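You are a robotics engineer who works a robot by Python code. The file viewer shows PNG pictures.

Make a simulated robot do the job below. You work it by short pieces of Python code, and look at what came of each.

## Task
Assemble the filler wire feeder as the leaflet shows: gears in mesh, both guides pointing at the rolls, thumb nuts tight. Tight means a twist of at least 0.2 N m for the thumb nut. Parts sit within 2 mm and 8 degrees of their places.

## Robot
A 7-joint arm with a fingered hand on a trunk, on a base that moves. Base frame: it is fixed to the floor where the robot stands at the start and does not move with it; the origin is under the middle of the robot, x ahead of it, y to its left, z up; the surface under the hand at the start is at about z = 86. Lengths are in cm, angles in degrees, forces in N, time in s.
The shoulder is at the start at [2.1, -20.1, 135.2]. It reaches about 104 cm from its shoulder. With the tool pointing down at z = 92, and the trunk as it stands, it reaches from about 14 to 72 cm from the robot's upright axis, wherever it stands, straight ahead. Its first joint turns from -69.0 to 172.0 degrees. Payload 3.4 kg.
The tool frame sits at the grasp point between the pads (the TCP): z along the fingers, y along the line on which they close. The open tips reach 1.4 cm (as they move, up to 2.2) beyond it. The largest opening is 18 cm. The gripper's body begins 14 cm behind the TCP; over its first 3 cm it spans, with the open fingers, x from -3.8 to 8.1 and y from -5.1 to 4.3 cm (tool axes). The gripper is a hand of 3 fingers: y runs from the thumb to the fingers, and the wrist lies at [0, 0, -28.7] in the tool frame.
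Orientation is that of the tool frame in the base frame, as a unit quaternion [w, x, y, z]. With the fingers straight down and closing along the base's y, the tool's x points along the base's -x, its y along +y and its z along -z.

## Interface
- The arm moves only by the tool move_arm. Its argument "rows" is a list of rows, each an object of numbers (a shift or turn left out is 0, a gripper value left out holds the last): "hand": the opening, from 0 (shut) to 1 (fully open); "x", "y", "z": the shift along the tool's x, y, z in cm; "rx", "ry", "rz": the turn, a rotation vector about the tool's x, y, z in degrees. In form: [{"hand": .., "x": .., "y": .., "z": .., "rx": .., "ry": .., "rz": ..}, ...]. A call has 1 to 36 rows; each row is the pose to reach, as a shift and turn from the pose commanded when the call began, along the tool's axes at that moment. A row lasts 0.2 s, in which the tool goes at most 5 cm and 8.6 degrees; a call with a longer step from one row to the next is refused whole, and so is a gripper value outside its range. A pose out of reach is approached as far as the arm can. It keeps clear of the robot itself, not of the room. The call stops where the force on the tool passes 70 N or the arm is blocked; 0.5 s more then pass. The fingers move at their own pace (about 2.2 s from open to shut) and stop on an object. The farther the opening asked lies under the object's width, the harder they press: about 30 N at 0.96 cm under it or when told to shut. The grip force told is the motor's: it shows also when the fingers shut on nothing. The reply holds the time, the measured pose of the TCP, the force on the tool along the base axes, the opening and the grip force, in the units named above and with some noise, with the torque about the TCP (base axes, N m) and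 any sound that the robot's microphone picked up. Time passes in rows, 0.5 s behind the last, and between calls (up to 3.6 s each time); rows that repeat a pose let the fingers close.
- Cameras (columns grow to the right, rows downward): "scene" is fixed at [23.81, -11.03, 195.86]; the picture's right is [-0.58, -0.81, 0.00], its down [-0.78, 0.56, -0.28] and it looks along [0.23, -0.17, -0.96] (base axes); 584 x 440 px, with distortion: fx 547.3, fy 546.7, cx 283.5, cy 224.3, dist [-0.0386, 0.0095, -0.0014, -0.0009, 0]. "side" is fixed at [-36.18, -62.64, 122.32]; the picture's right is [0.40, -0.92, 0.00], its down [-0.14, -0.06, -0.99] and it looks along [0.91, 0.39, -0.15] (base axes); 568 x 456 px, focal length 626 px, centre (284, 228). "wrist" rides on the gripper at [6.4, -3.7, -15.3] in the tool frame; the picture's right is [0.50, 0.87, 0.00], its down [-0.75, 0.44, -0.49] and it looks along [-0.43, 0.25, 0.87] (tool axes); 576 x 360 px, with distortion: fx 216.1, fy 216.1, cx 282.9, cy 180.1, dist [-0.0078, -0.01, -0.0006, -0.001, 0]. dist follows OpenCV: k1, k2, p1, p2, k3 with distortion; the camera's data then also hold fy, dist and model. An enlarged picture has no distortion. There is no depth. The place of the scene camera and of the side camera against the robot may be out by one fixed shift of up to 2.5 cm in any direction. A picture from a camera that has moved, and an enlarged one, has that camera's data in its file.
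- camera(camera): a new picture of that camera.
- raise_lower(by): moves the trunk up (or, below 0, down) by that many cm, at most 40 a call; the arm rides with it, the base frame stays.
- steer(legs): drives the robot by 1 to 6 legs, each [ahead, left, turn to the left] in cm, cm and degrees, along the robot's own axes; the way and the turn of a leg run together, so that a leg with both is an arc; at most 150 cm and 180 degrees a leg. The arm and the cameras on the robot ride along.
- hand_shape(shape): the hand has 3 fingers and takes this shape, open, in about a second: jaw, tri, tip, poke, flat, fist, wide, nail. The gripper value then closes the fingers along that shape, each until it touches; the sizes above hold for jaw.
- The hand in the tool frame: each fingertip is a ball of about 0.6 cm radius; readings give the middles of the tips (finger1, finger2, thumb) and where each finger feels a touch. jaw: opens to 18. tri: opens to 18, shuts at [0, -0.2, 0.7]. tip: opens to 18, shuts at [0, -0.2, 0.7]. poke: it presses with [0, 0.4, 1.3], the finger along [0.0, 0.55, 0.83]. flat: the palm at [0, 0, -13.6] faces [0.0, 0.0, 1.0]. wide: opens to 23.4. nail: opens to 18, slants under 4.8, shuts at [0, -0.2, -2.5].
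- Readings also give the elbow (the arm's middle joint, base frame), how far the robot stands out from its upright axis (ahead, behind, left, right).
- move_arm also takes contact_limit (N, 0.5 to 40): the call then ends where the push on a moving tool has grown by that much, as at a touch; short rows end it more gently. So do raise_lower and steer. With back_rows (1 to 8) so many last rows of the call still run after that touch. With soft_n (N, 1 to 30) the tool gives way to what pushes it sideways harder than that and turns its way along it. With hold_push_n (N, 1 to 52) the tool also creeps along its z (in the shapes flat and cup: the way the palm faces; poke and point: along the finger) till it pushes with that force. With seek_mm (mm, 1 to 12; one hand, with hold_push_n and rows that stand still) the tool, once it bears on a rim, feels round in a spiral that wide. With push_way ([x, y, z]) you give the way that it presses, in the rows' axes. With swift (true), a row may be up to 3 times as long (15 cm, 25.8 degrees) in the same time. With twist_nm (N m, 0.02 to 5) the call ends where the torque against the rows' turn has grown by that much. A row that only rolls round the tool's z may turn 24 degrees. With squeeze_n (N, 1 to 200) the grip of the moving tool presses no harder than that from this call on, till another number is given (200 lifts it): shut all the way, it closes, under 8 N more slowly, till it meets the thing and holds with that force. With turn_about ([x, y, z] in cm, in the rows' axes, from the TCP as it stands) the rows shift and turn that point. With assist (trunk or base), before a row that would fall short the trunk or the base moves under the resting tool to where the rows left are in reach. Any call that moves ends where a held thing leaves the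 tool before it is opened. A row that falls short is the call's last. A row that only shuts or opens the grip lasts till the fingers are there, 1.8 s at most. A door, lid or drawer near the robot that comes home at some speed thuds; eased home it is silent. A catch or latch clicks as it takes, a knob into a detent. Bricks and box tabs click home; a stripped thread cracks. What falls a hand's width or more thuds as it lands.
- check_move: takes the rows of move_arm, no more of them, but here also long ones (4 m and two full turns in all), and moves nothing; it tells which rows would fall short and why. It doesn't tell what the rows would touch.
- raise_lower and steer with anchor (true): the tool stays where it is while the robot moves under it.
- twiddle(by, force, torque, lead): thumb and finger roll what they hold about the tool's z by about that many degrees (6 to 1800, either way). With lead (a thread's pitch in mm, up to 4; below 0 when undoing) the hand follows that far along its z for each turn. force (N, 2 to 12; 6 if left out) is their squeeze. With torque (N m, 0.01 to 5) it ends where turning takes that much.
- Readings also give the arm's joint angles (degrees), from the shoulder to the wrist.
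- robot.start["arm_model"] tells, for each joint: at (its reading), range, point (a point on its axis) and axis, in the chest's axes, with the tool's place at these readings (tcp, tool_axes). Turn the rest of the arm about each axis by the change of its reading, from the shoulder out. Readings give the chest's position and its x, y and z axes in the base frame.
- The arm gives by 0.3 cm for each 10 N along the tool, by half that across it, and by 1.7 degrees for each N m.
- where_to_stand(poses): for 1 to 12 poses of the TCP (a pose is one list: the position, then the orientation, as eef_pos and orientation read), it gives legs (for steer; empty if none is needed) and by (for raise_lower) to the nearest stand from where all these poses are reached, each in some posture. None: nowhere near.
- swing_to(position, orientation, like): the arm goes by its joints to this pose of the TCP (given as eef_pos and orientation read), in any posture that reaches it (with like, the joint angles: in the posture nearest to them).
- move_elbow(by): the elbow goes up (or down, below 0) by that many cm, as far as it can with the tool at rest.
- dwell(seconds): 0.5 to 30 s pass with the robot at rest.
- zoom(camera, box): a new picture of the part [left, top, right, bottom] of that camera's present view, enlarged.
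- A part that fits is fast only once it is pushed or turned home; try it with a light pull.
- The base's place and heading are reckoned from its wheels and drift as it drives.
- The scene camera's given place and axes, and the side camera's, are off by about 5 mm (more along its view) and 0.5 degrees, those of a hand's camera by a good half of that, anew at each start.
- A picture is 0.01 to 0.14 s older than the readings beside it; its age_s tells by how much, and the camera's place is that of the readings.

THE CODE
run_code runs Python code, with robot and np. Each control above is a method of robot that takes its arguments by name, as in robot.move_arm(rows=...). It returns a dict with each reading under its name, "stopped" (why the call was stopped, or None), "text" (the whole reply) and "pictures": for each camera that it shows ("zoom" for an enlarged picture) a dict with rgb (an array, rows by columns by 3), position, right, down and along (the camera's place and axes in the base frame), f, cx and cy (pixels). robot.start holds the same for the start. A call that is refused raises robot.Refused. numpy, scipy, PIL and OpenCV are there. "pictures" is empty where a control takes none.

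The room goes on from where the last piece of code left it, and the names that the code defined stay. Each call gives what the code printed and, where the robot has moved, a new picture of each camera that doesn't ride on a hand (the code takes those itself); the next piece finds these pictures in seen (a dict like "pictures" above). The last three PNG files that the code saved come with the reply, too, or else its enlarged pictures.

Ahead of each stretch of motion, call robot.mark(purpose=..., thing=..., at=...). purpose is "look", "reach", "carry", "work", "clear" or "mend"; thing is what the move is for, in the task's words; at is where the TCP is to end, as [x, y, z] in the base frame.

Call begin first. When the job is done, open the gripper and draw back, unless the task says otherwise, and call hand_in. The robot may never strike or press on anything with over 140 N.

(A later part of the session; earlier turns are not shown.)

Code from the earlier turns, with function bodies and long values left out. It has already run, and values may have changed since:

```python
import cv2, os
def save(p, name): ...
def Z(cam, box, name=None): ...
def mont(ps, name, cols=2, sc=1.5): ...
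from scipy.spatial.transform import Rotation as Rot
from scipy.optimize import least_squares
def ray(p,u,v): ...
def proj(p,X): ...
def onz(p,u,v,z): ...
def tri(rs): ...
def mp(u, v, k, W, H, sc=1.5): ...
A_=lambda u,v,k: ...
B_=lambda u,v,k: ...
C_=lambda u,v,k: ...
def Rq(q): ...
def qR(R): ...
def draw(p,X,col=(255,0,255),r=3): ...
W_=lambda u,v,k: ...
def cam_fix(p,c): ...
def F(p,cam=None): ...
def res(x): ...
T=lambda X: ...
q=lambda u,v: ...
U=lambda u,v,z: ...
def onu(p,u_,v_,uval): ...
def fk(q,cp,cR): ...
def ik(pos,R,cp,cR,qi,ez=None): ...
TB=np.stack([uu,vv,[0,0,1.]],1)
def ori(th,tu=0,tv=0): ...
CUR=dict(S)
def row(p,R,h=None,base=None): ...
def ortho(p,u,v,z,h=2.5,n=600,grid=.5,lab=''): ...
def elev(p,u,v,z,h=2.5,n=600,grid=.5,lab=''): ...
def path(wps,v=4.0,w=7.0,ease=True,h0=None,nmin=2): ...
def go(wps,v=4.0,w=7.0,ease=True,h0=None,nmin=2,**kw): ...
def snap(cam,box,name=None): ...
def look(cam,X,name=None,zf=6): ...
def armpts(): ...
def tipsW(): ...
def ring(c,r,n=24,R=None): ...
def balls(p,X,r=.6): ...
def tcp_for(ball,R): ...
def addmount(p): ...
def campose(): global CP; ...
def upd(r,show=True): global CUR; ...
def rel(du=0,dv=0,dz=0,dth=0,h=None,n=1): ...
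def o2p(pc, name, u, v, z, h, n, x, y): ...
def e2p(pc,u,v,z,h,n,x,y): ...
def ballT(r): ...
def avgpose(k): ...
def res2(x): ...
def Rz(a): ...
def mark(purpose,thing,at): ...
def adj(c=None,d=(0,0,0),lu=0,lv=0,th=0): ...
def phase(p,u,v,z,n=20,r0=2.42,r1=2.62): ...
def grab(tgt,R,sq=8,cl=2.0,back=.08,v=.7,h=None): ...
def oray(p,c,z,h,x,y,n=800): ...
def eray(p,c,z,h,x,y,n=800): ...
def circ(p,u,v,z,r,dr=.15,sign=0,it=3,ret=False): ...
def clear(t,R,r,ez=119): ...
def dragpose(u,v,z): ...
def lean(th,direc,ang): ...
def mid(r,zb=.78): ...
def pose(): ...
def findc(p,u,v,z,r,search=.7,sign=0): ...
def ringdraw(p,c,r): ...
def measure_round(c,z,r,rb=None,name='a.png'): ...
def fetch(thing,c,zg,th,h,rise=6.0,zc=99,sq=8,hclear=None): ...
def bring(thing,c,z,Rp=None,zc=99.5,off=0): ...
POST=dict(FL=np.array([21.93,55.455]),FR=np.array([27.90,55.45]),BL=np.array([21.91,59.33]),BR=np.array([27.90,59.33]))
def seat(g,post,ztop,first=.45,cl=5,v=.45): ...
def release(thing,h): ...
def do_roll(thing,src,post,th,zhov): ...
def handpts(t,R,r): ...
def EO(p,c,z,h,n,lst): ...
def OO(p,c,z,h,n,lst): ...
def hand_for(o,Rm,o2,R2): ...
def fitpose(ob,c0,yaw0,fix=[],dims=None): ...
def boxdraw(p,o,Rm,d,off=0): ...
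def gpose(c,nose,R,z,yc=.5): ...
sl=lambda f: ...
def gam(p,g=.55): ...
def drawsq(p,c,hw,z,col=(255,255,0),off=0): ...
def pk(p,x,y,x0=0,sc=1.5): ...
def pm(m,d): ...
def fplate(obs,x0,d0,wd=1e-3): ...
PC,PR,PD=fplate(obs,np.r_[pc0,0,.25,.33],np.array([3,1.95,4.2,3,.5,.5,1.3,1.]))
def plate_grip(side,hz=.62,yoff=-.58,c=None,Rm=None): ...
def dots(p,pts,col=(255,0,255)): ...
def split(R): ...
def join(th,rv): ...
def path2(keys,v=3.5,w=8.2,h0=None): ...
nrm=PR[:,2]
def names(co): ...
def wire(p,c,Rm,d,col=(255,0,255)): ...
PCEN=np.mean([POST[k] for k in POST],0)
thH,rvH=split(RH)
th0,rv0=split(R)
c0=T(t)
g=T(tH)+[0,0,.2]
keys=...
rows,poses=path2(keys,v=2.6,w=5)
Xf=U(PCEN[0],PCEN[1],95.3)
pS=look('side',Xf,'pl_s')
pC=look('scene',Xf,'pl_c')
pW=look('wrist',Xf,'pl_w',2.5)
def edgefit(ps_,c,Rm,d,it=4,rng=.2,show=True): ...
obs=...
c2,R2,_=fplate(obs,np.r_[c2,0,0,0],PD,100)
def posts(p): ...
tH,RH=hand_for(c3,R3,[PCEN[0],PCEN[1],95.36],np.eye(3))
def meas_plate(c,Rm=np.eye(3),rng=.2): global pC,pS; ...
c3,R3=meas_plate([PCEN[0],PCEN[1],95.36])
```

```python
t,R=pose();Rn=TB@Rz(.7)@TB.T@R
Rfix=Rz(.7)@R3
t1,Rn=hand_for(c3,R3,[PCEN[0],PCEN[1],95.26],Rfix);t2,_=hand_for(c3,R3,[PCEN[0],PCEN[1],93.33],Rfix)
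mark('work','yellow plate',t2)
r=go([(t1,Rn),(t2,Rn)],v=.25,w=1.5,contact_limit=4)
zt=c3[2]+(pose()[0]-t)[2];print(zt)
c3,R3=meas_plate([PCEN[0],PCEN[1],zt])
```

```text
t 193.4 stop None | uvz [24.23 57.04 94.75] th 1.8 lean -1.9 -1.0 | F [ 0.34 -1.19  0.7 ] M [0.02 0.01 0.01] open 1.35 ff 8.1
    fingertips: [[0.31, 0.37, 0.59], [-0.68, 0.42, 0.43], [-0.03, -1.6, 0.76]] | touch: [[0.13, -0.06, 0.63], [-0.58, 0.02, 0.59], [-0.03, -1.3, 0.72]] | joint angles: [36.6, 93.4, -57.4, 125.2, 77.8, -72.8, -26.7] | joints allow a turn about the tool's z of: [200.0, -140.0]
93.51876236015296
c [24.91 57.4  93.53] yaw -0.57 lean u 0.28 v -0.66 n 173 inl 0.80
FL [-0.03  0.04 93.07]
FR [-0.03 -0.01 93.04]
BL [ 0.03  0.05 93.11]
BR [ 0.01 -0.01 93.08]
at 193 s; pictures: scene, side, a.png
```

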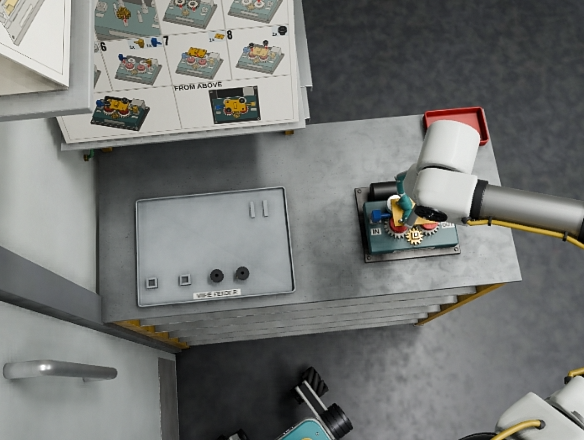

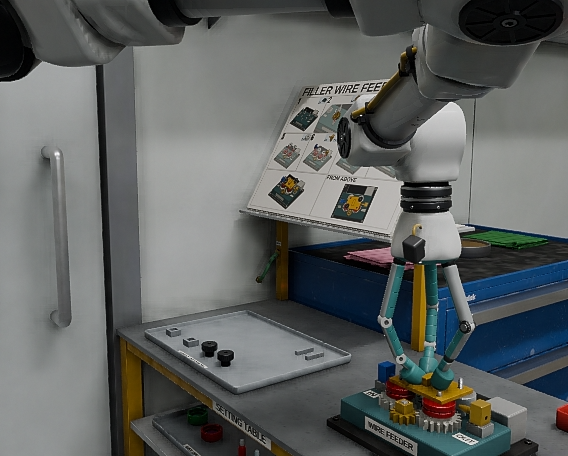

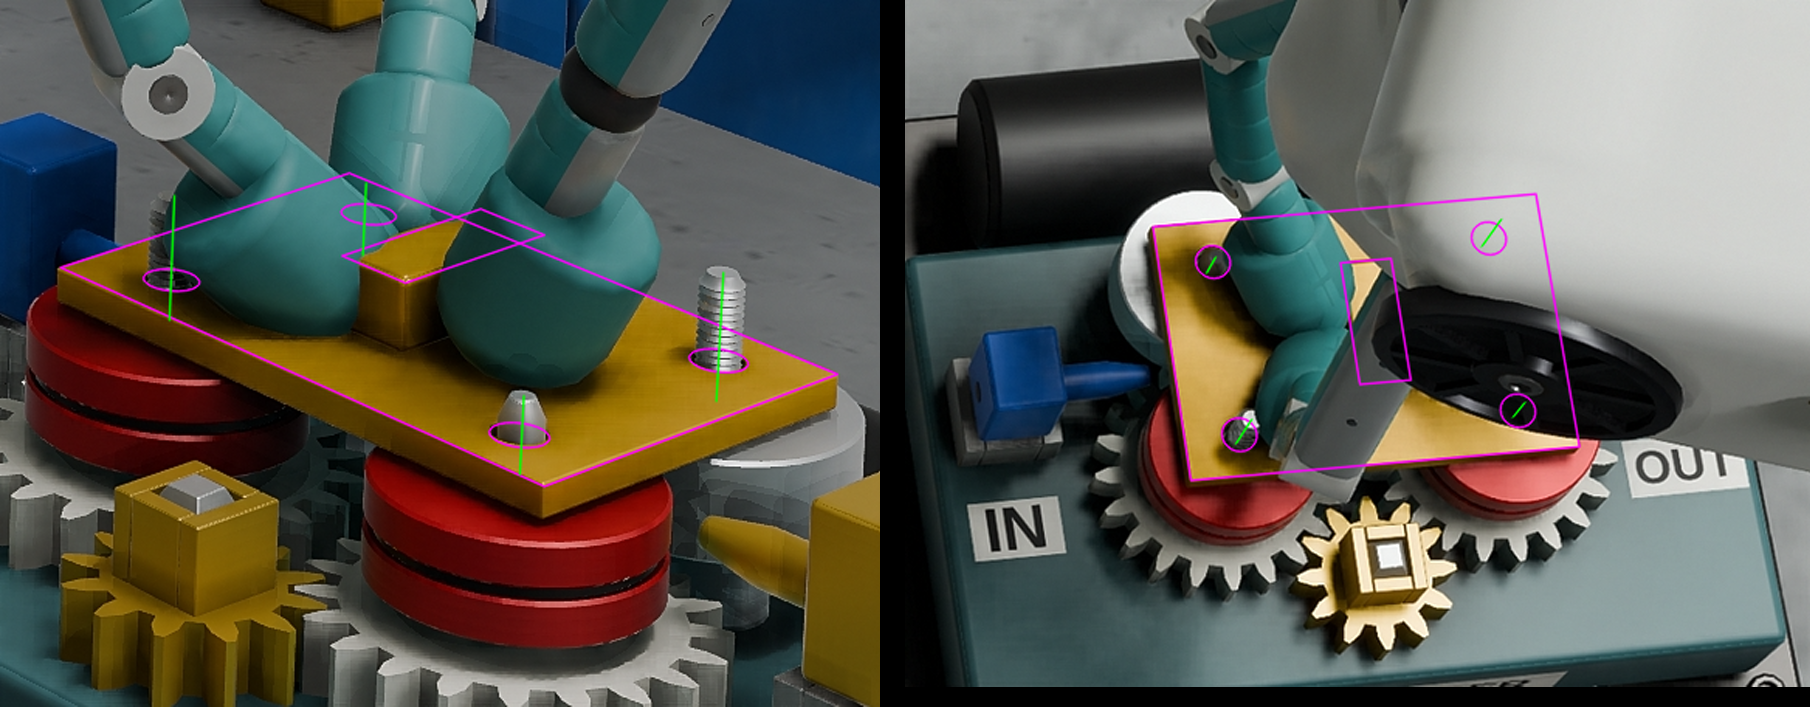

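```python
def ringdraw_(p,g,r,col=(255,0,255)):
    q=dict(p);im=np.asarray(p['rgb']).astype(np.uint8).copy();an=np.linspace(0,2*np.pi,48)
    pts=proj(p,np.array([U(g[0]+r*np.cos(x),g[1]+r*np.sin(x),g[2]) for x in an]));cv2.polylines(im,[np.round(pts*16).astype(np.int32)],True,col,1,cv2.LINE_AA,4);q['rgb']=im;return q
NUT={1:np.array([-15.34,49.33,88.72]),2:np.array([-10.15,49.32,88.72])}
Xn=U(-12.7,49.3,88);nS=look('side',Xn);nC=look('scene',Xn)
tiles=[gam(elev(ringdraw_(nS,NUT[2],1.325),*NUT[2][:2],87.8,2.2,600),.5),gam(ortho(ringdraw_(nC,NUT[2],1.325),*NUT[2],2.2,600),.5),elev(pS,*POST['BR'],94.1,1.,600),
 gam(elev(ringdraw_(nS,NUT[1],1.325),*NUT[1][:2],87.8,2.2,600),.5),gam(ortho(ringdraw_(nC,NUT[1],1.325),*NUT[1],2.2,600),.5)]
mont(tiles,'a.png',3,1)
e=elev(pS,*POST['BR'],94.1,1.,600,grid=5)['rgb'].astype(float).mean(2)
for x_ in (225,232,368,375):
    s=e[170:470,x_-3:x_+4].mean(1);s=s-cv2.GaussianBlur(s.reshape(-1,1),(0,0),20).ravel();ps_=np.linspace(20,60,200)
    a=[abs((s*np.hanning(len(s))*np.exp(2j*np.pi*np.arange(len(s))/p_)).sum()) for p_ in ps_];print(ps_[np.argmax(a)]/300)
```

```text
0.06934673366834171
0.2
0.10016750418760469
0.09949748743718594
at 193 s; pictures: a.png
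```

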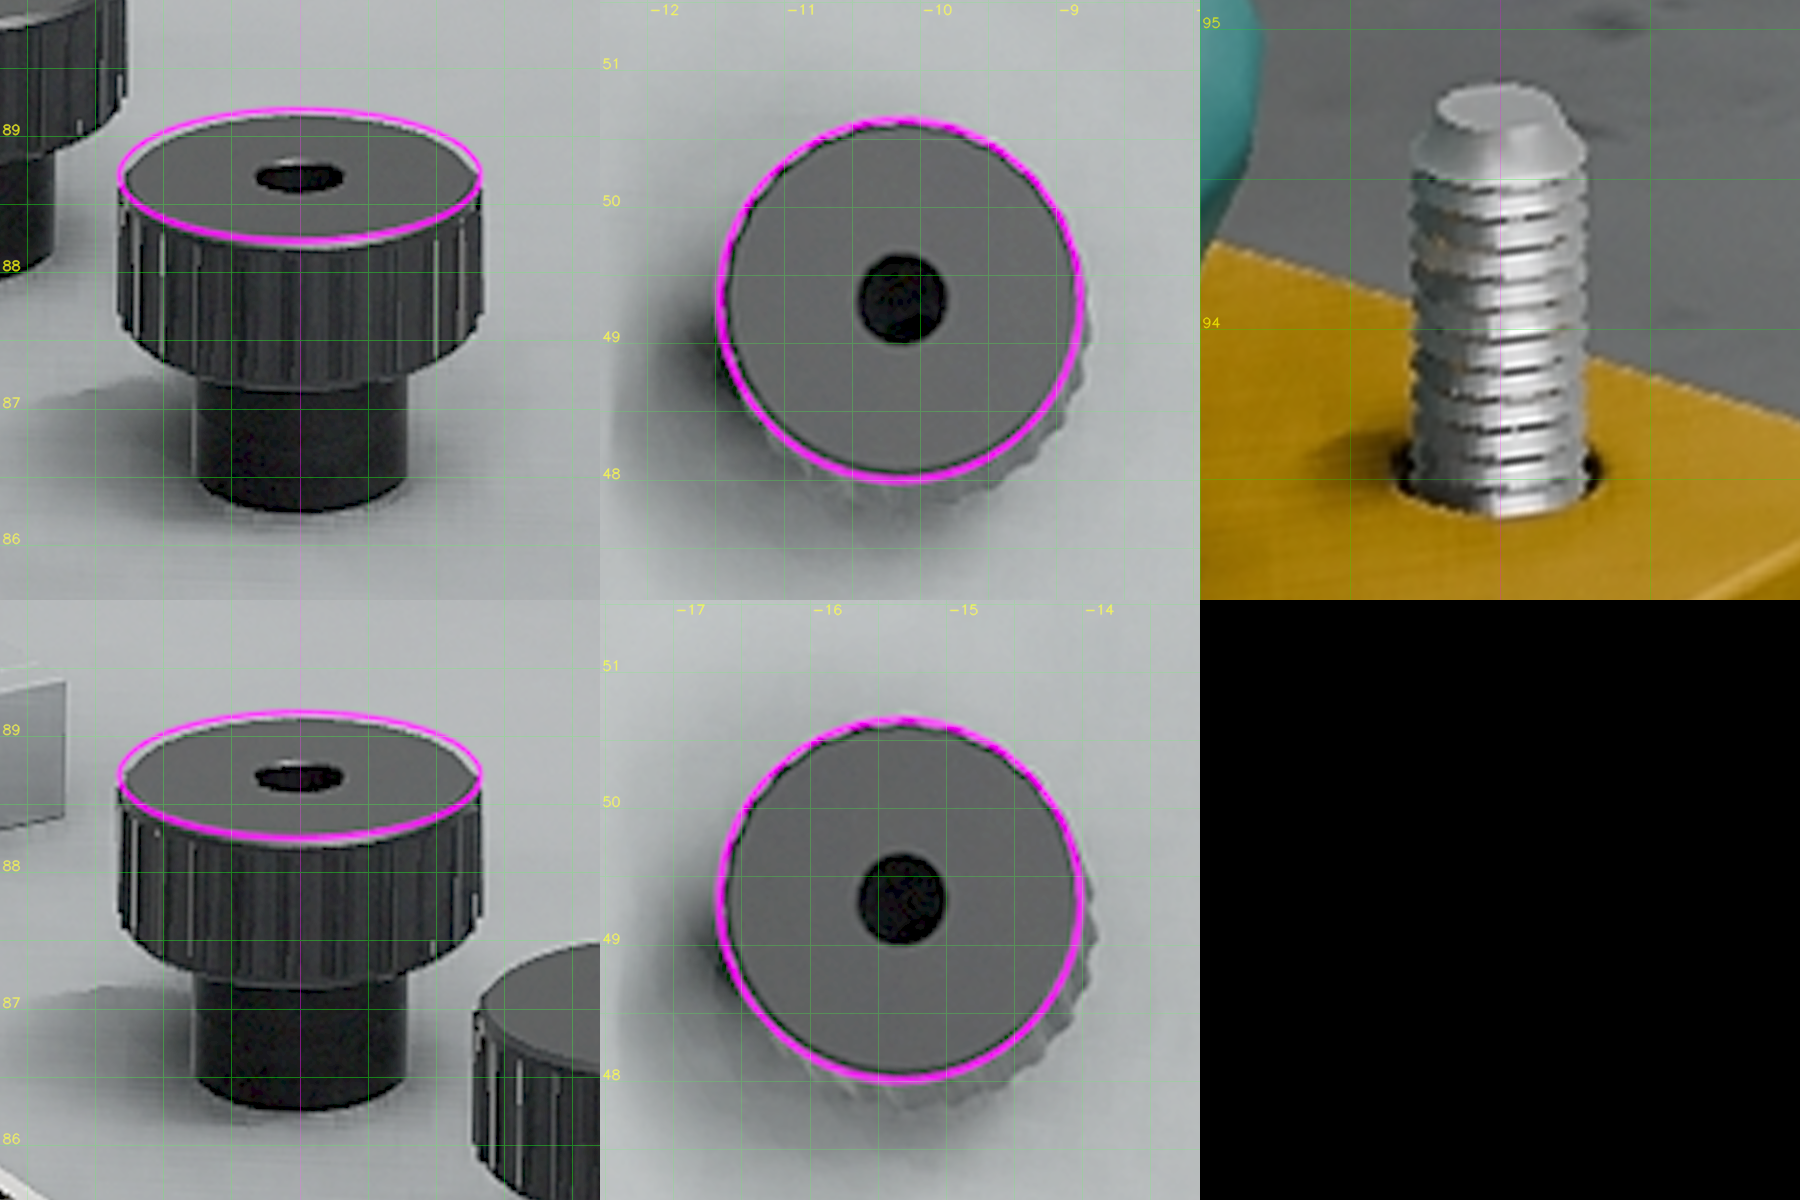

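```python
release('yellow plate',.145)
t,R=pose()
r=go([(t+U(0,0,2.3),R),(t+U(-2.5,-.6,5.0),ori(0))],v=2.5,w=4)
mark('reach','thumb nut',U(*NUT[2])+U(0,0,.15))
r=upd(robot.hand_shape(shape='tip'));print(r['text'][:600])
c3,R3=meas_plate([PCEN[0],PCEN[1],93.5])
```

```text
t 196.1 stop None | uvz [21.68 56.44 99.65] th 0.4 lean -0.1 -0.3 | F [-0.11 -0.41 -0.2 ] M [ 0.01 -0.01 -0.06] open 2.64 ff 0.1
    fingertips: [[1.74, 0.99, 0.69], [-1.67, 1.02, 0.68], [-0.02, -1.94, 0.68]] | joint angles: [40.2, 93.6, -52.2, 128.0, 84.1, -78.8, -24.2] | joints allow a turn about the tool's z of: [190.0, -140.0]
t 197.0 stop None | uvz [21.66 56.43 99.65] th 0.5 lean -0.1 -0.2 | F [-0.32  0.16  0.9 ] M [ 0.01 -0.    0.01] open 18.01 ff 0.1
    fingertips: [[8.25, 4.78, 0.77], [-8.37, 4.84, 0.87], [-0.01, -9.62, 0.65]] | joint angles: [40.2, 93.6, -52.2, 128.0, 84.1, -78.8, -24.2]
time_s: 197.0
eef_pos: [37.92, -47.14, 99.65]
orientation: [0.001, 0.256, 0.967, 0.0]
contact_force: [0.3, 0.2, 0.9]
moment: [-0.01, -0.01, 0.01]
opening: 18.01
finger_force: 0.1
shape: tip
fingertips: [[8.25, 4.78, 0.77], [-8.37, 4.84, 0.87], [-0.01, -9.62, 0.65]]
joint angles: [40.2, 93.6, -52.2, 128.0, 84.1, -78.8, -24.2]
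elbow: [3.74, -58.6, 136.2]
trunk travel left (down, up): [-45.4, 8.8]
robot x, y, heading: [-0.04, 0.26, -0.3]
stands out: [48.2, 25.7, 23.9, 66.8]
chest position: [0.33, -0.77, 134.85]
chest axes: [[1.0, 0.0, -0.0055], [0.0, 1.0, 0.0061], [0.0055, -0.0061, 1.0]]
c [24.94 57.42 93.53] yaw 0.16 lean u 0.10 v -0.57 n 252 inl 0.84
FL [ 0.03  0.02 93.05]
FR [ 0.03  0.04 93.04]
BL [ 0.04  0.03 93.09]
BR [ 0.02  0.04 93.08]
at 197 s; pictures: scene, side, a.png
```

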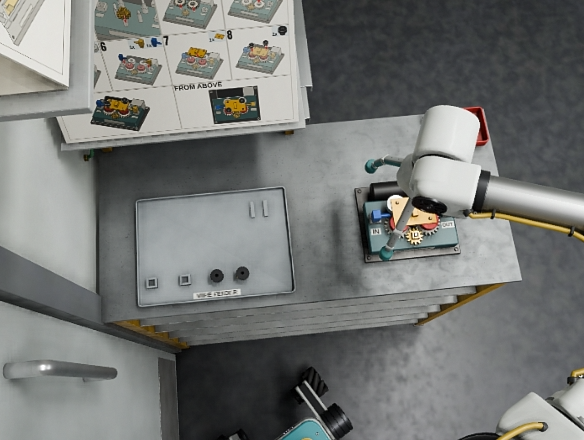

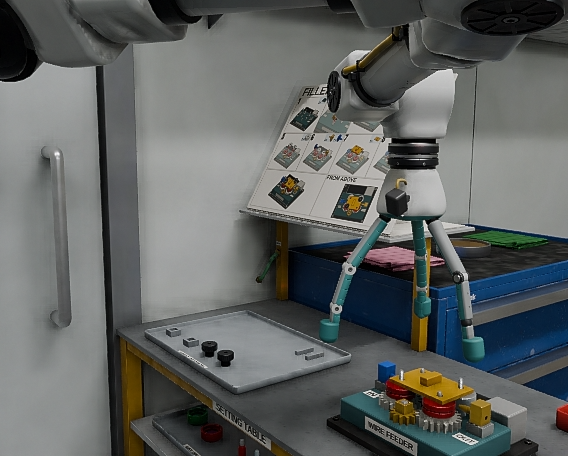

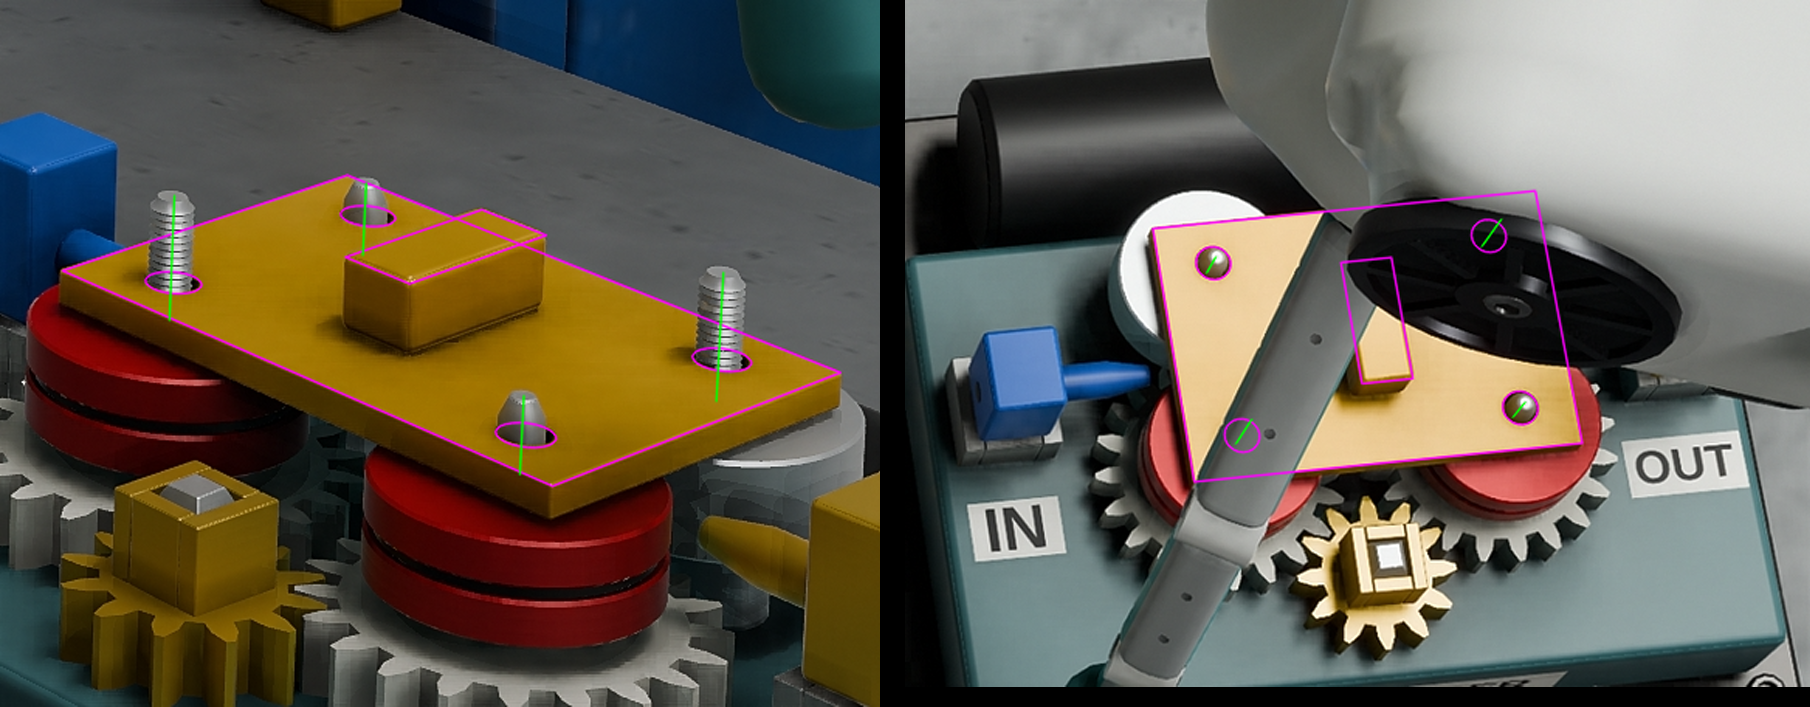

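```python
def to_nut(n,th=20,h=.2,first=None):
    t,R=pose();th0,rv0=split(R);c0=T(t);g=np.array([NUT[n][0],NUT[n][1],88.70-.5+.70]);h0=min(CUR['opening']/18,1);z0=np.zeros(3)
    keys=[(c0,th0,rv0,h0)]
    if first: keys+=[(c0+[0,0,2.0],th0,rv0,h0),(c0+[-2.5,-.6,4.0],th0,rv0*.5,h0)]
    m=(c0+g)/2;m[2]=99.3
    keys+=[(m,(th0+th)/2,z0,h+(h0-h)*.45),(g+[2.5,.4,6.3],th,z0,h),(g+[0,0,2.3],th,z0,h),(g,th,z0,h)]
    return path2(keys,v=3.6)[0],g
rows,g=to_nut(2);print(len(rows),robot.check_move(rows=rows)['text'],[r_['hand'] for r_ in rows])
print(clear(U(*g),ori(20),2.4))
```

```text
14 every row is in reach
fingertips at the last pose, as now bent (base frame): [[40.5, -9.8, 88.2], [56.9, -12.8, 88.2], [46.1, -25.5, 88.3]] [0.963, 0.892, 0.808, 0.725, 0.642, 0.559, 0.475, 0.392, 0.309, 0.231, 0.2, 0.2, 0.2, 0.2]
(array([ 55.,  47., -76., 119.,  63., -90., -11.]), np.float64(0.0), {'wall': (24.5, 'f2'), 'ledge': (17.4, 'body'), 'frame': (24.0, 'f2'), 'leaflet': (18.9, 'body')})
at 197 s; pictures: scene, side
```

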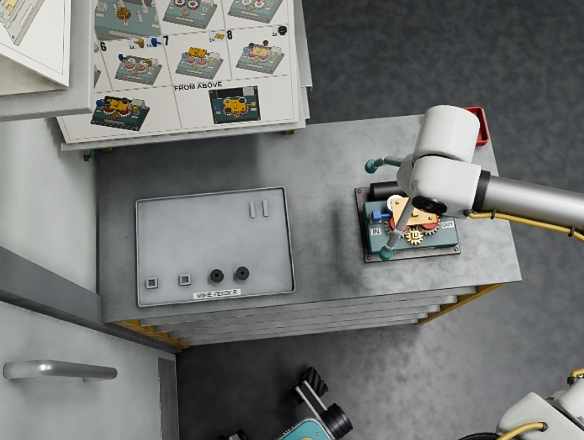

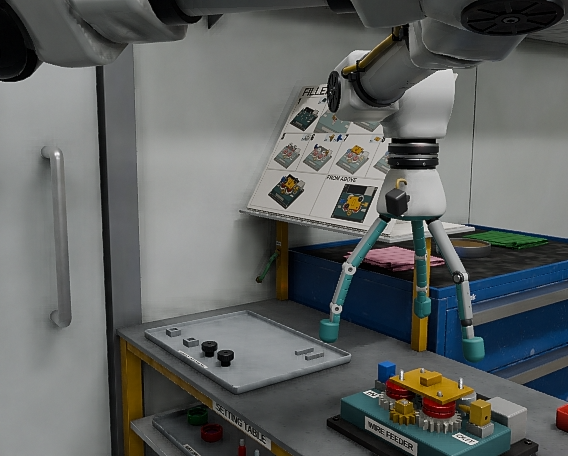

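```python
t,R=pose();th0,rv0=split(R);c0=T(t);z0=np.zeros(3);m=(c0+g)/2;m[2]=99.3
keys=[(c0,th0,rv0,1.0),(m,10,z0,.55),(g+[2.5,.4,6.3],20,z0,.2),(g+[0,0,3.0],20,z0,.2),(g+[0,0,1.7],20,z0,.2)]
rows,_=path2(keys,v=3.6)
mark('reach','thumb nut',U(*g))
r=upd(robot.move_arm(rows=rows))
Xn=U(NUT[2][0],NUT[2][1],88.7);nS=look('side',Xn);nC=look('scene',Xn);nW=look('wrist',Xn,None,3)
def ballsd(p):
    q=dict(p);im=np.asarray(p['rgb']).astype(np.uint8).copy()
    for x in tipsW():
        uv=proj(p,x)[0];rr=.6*p['f']/((x-p['position'])@p['along']);cv2.circle(im,(int(uv[0]*16),int(uv[1]*16)),int(rr*16),(255,255,0),1,cv2.LINE_AA,4)
    q['rgb']=im;return q
G2=np.r_[NUT[2][:2],88.70]
mont([ballsd(ringdraw_(p,G2,1.3)) for p in (nS,nC,nW)],'a.png',3,1)
print(findc(nW,G2[0],G2[1],88.7,1.29))
```

```text
t 200.1 stop None | uvz [-10.2   49.3   90.68] th 19.7 lean -0.1 0.1 | F [-0.4   0.69  0.3 ] M [-0.01  0.   -0.02] open 3.71 ff 0.1
    fingertips: [[2.06, 1.22, 0.66], [-1.99, 1.21, 0.63], [-0.05, -2.42, 0.7]] | joint angles: [49.2, 44.0, -66.2, 119.9, 62.0, -98.2, -11.7] | joints allow a turn about the tool's z of: [190.0, -160.0]
[-10.29  49.26   1.3    0.58]
at 200 s; pictures: scene, side, a.png
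```

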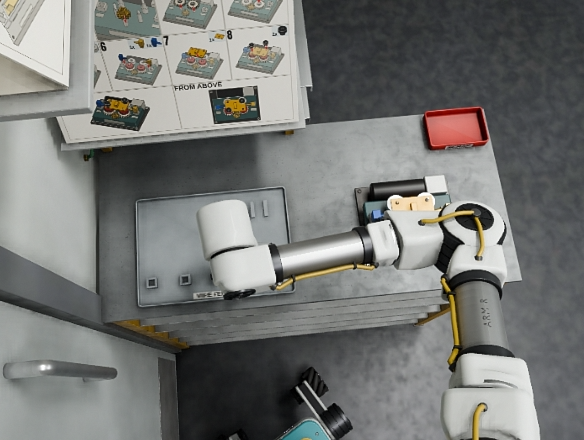

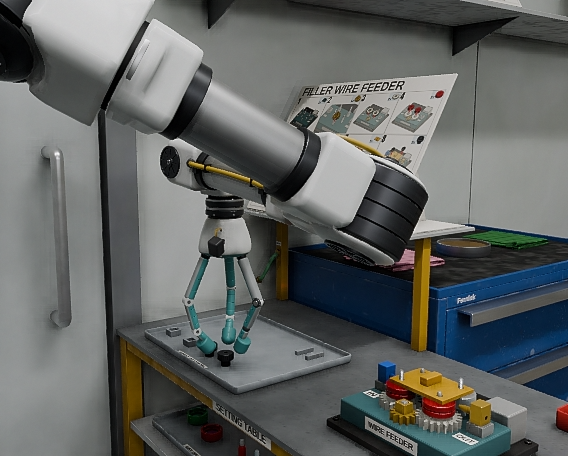

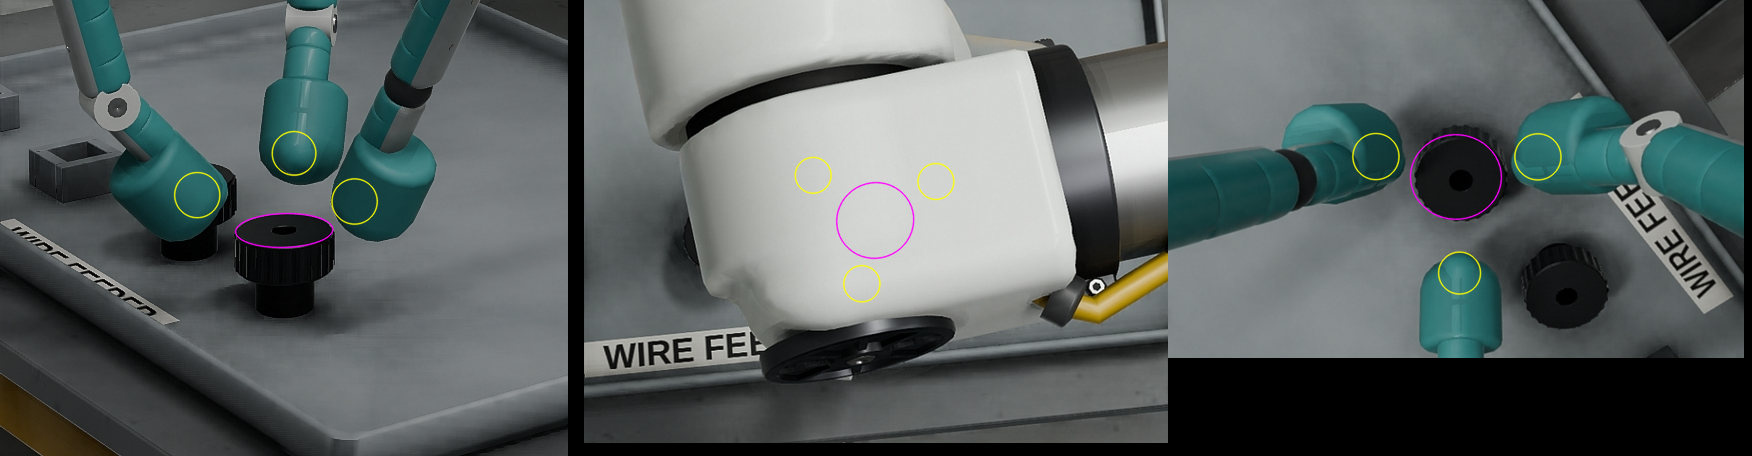

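```python
t,R=pose();tg=U(-10.26,49.28,88.9)
rows=path([(tg,ori(20))],v=1.0,w=3);rows+=[dict(rows[-1]),dict(rows[-1],hand=0.0)]
r=upd(robot.move_arm(rows=rows,squeeze_n=8))
nS=look('side',Xn);nW=look('wrist',Xn,None,4)
mont([ballsd(ringdraw_(p,G2,1.3)) for p in (nS,nW)],'a.png',2,1.5)
print(findc(nW,G2[0],G2[1],88.7,.32))
```

```text
t 202.6 stop None | uvz [-10.19  49.4   88.94] th 20.1 lean -0.0 -0.3 | F [0.78 0.45 0.2 ] M [-0.03 -0.02  0.01] open 2.25 ff 5.4
    mean force: [0.13, 0.06, 0.03] | fingertips: [[1.6, 0.87, 0.68], [-1.4, 0.95, 0.73], [0.02, -1.53, 0.73]] | touch: [[1.12, 0.69, 0.7], [-1.02, 0.72, 0.73], [-0.03, -1.24, 0.69]] | joint angles: [48.1, 43.7, -67.3, 118.7, 59.7, -96.5, -12.7] | joints allow a turn about the tool's z of: [200.0, -160.0]
[-10.32  49.38   0.34   1.  ]
at 203 s; pictures: scene, side, a.png
```

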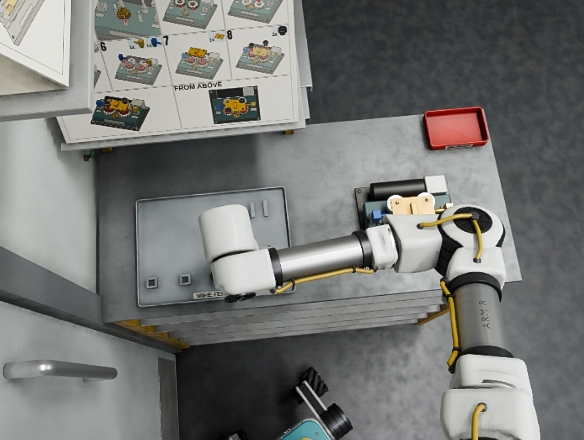

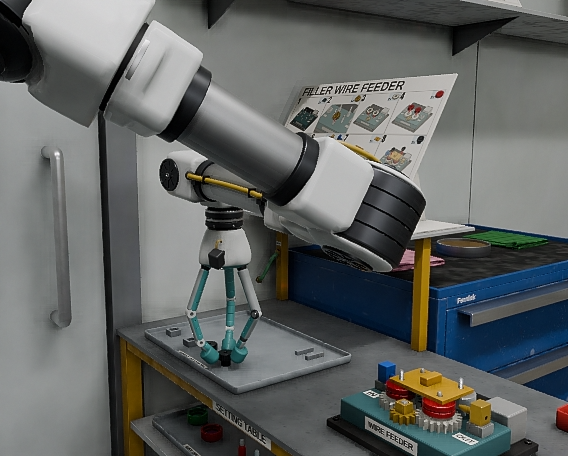

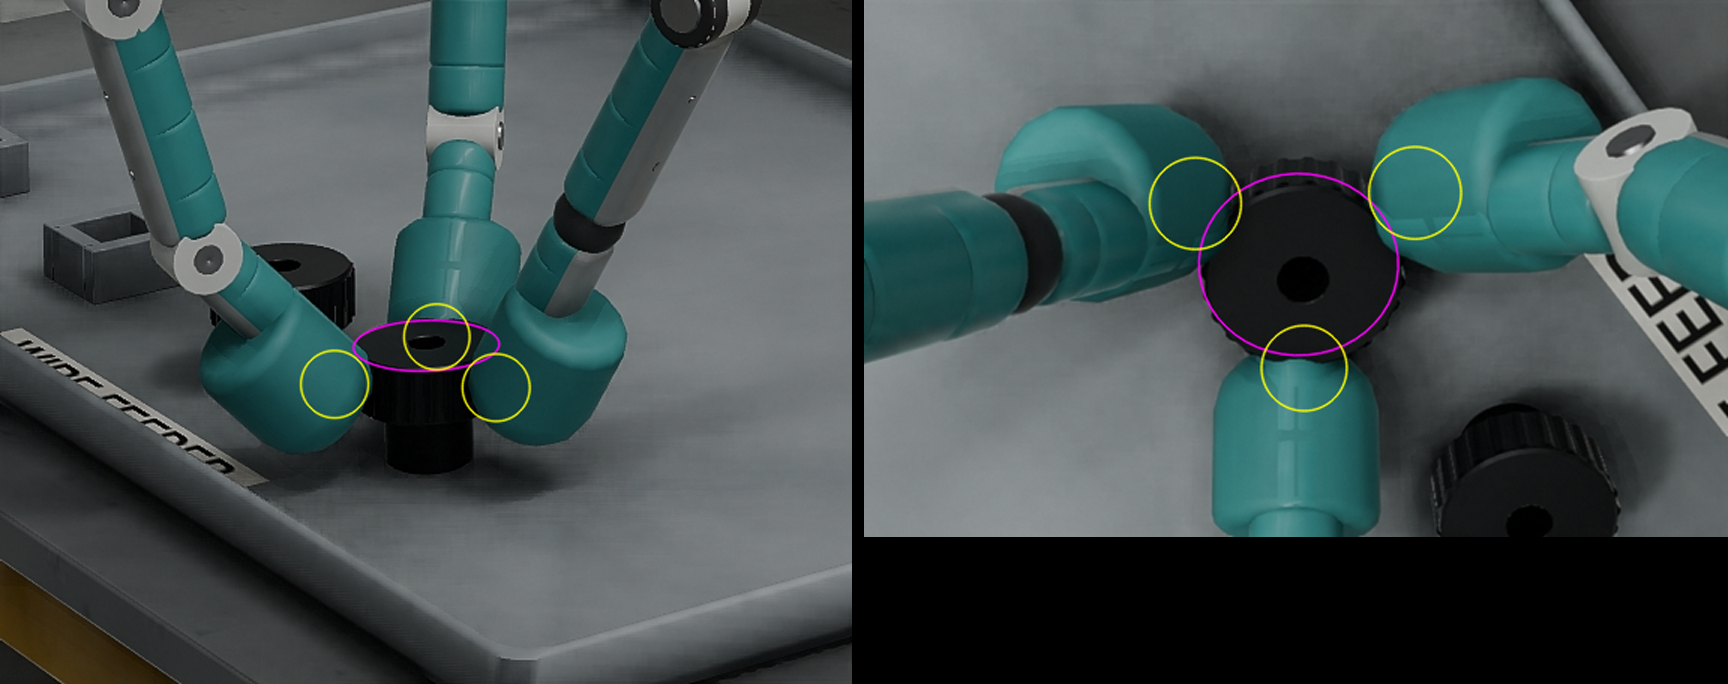

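```python
def nut_to(post,off=(0,0),zt=97.6):
    t,R=pose();th0,rv0=split(R);c0=T(t);g=np.array([POST[post][0]-off[0],POST[post][1]-off[1],zt]);m=(c0+g)/2;m[2]=99.3
    keys=[(c0,th0,rv0,0),(c0+[0,0,1.8],th0,rv0,0),(c0+[2.2,.4,6.5],th0,rv0,0),(m,th0,rv0,0),(g+[-3,-.5,1.3],th0,rv0,0),(g,th0,rv0,0)]
    rows,_=path2(keys,v=3.3)
    for r_ in rows: r_.pop('hand')
    mark('carry','thumb nut',U(*g)-[0,0,.6])
    return upd(robot.move_arm(rows=rows))
def nutwire(p,c,Rm=np.eye(3),col=(255,0,255)):
    q=dict(p);im=np.asarray(p['rgb']).astype(np.uint8).copy();an=np.linspace(0,2*np.pi,48)
    for r_,z in [(.33,0),(1.29,0),(.775,-2.16)]:
        pts=proj(p,np.array([TB@(c+Rm@[r_*np.cos(x),r_*np.sin(x),z]) for x in an]));cv2.polylines(im,[np.round(pts*16).astype(np.int32)],True,col,1,cv2.LINE_AA,4)
    q['rgb']=im;return q
def nutlook(post,zt):
    global nS,nC,nW
    X=U(*POST[post],zt);nS=look('side',X-[0,0,1.3]);nC=look('scene',X);nW=look('wrist',X,None,4)
    mont([gam(elev(nS,*POST[post],zt-1.4,2.2,700),.55),gam(ortho(nC,*POST[post],zt,2.2,700),.55),gam(ortho(nW,*POST[post],zt,2.2,700),.55)],'a.png',3,.86)
r=nut_to('FL',(-.13,-.02))
nutlook('FL',T(pose()[0])[2]-.24)
```

```text
t 205.9 stop None | uvz [22.14 55.49 97.37] th 20.1 lean 0.2 0.0 | F [-0.07 -0.27  0.7 ] M [ 0.02 -0.02  0.01] open 2.25 ff 6.0
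    fingertips: [[1.6, 0.87, 0.68], [-1.33, 0.84, 0.67], [0.02, -1.53, 0.73]] | touch: [[1.23, 0.6, 0.67], [-1.02, 0.61, 0.76], [-0.09, -1.16, 0.72]] | joint angles: [38.3, 94.5, -54.9, 128.5, 82.1, -74.8, -43.7] | joints allow a turn about the tool's z of: [210.0, -120.0]
at 206 s; pictures: scene, side, a.png
```

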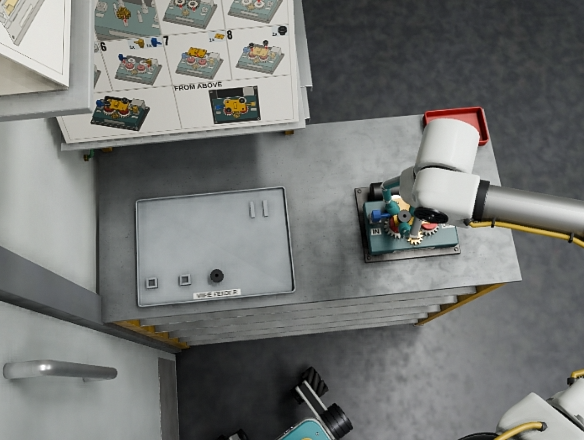

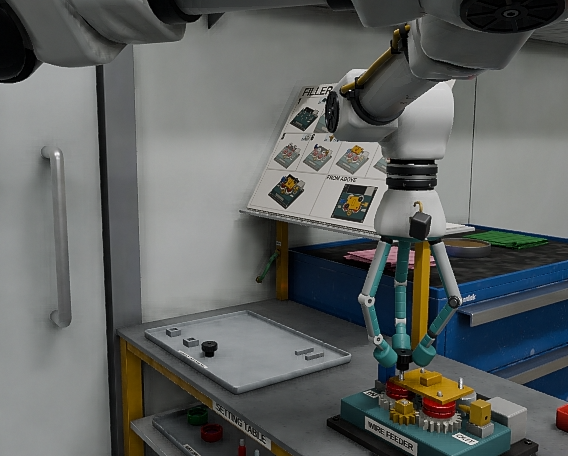

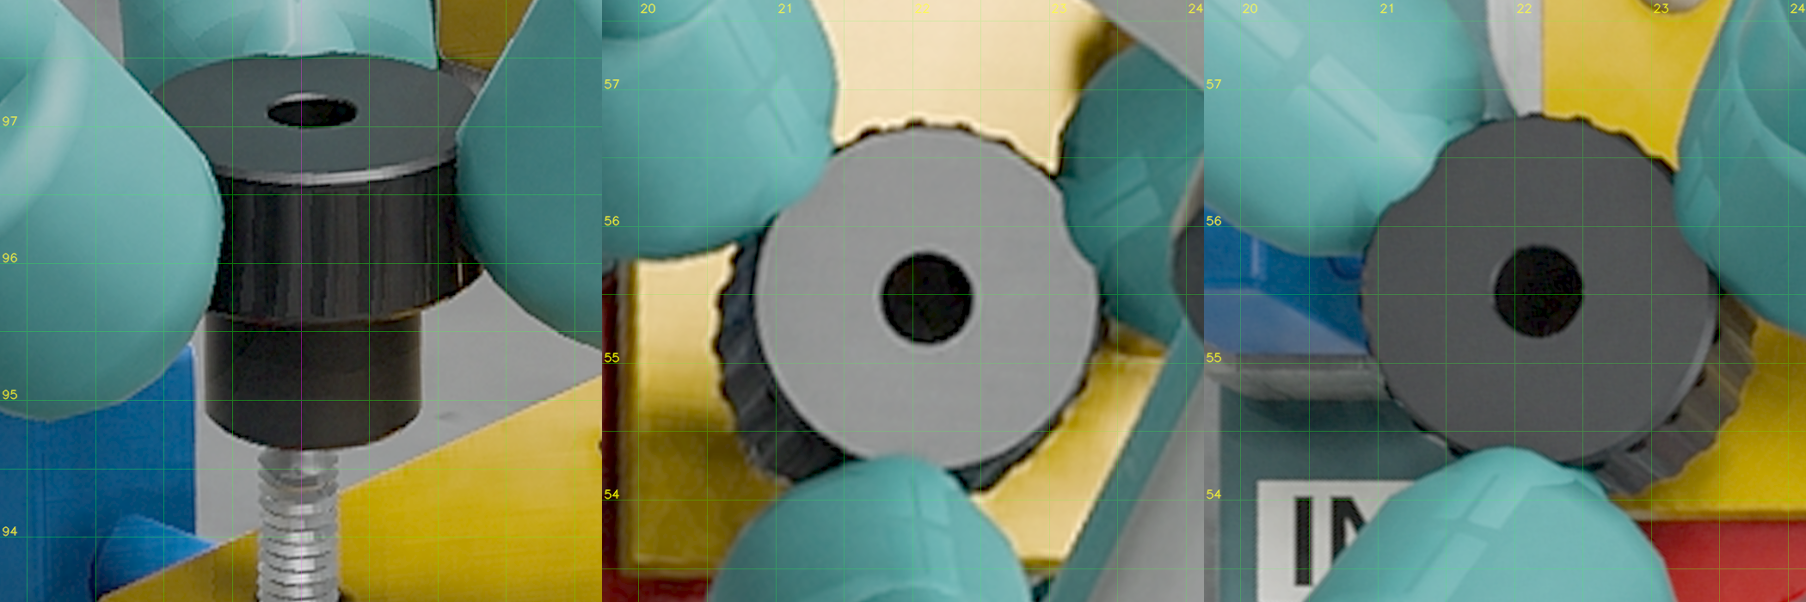

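```python
def nutfit(post,zt):
    cc=findc(nC,*POST[post],zt,.335,.45);cs=findc(nS,cc[0],cc[1],zt,.335,.45);cw=findc(nW,*POST[post],zt,.335,.45)
    rs=[(p['position'],(U(k[0],k[1],zt)-p['position'])/np.linalg.norm(U(k[0],k[1],zt)-p['position'])) for p,k in ((nC,cc),(nS,cs))]
    G,e=tri(rs);g=T(G);print('scene',cc,'side',cs,'wrist',cw,'\n-> top',np.round(g,3),e,'off post',np.round(g[:2]-POST[post],3),'off tcp',np.round(g-T(pose()[0]),3))
    return g
gN=nutfit('FL',97.13)
print('post tip in the free pictures: scene BL, FR; side')
mont([gam(elev(nutwire(nS,gN),*POST['FL'],95.7,2.2,800),.55),gam(ortho(nutwire(nC,gN),*POST['FL'],97.13,2.2,800),.55)],'a.png',2,1)
```

```text
scene [22.1  55.47  0.34  1.  ] side [22.05 55.44  0.32  0.71] wrist [22.18 55.52  0.33  0.99] 
-> top [22.08 55.45 97.15] [0.02, 0.02] off post [ 0.15 -0.01] off tcp [-0.06 -0.05 -0.22]
post tip in the free pictures: scene BL, FR; side
at 206 s; pictures: a.png
```

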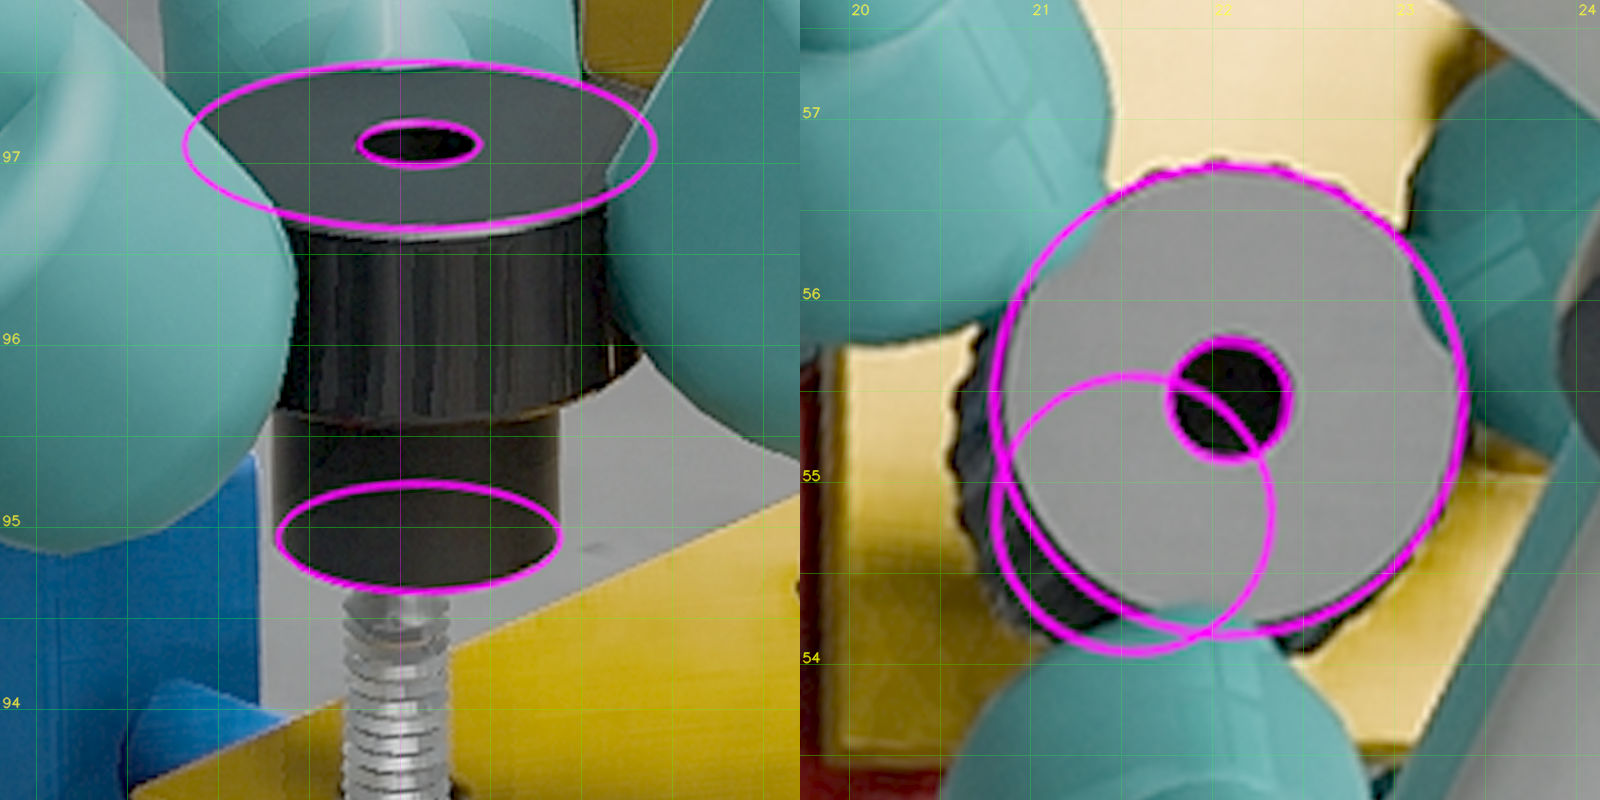

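```python
t,R=pose();d=U(-.155,.005,0)
mark('carry','thumb nut',t+d+U(0,0,-.5))
r=go([(t+d+U(0,0,-.1),R),(t+d+U(0,0,-.85),R)],v=.13,w=2,contact_limit=2.5)
zt=gN[2]+(pose()[0]-t)[2];print(zt)
nutlook('FL',zt);gN2=nutfit('FL',zt)
```

```text
t 208.2 stop None | uvz [21.96 55.58 96.54] th 20.0 lean 0.0 0.1 | F [ 0.34 -1.19  0.1 ] M [-0.02 -0.02 -0.03] open 2.25 ff 5.9
    fingertips: [[1.6, 0.87, 0.68], [-1.33, 0.84, 0.67], [0.02, -1.53, 0.73]] | touch: [[1.19, 0.72, 0.71], [-1.01, 0.55, 0.71], [-0.07, -1.2, 0.63]] | joint angles: [37.8, 93.7, -55.3, 128.1, 81.1, -74.4, -43.2] | joints allow a turn about the tool's z of: [210.0, -120.0]
96.32075244235689
scene [21.95 55.54  0.34  1.  ] side [21.81 55.6   0.32  0.77] wrist [21.87 55.43  0.33  0.99] 
-> top [21.92 55.51 96.38] [0.02, 0.02] off post [-0.01  0.05] off tcp [-0.04 -0.07 -0.16]
at 208 s; pictures: scene, side, a.png
```

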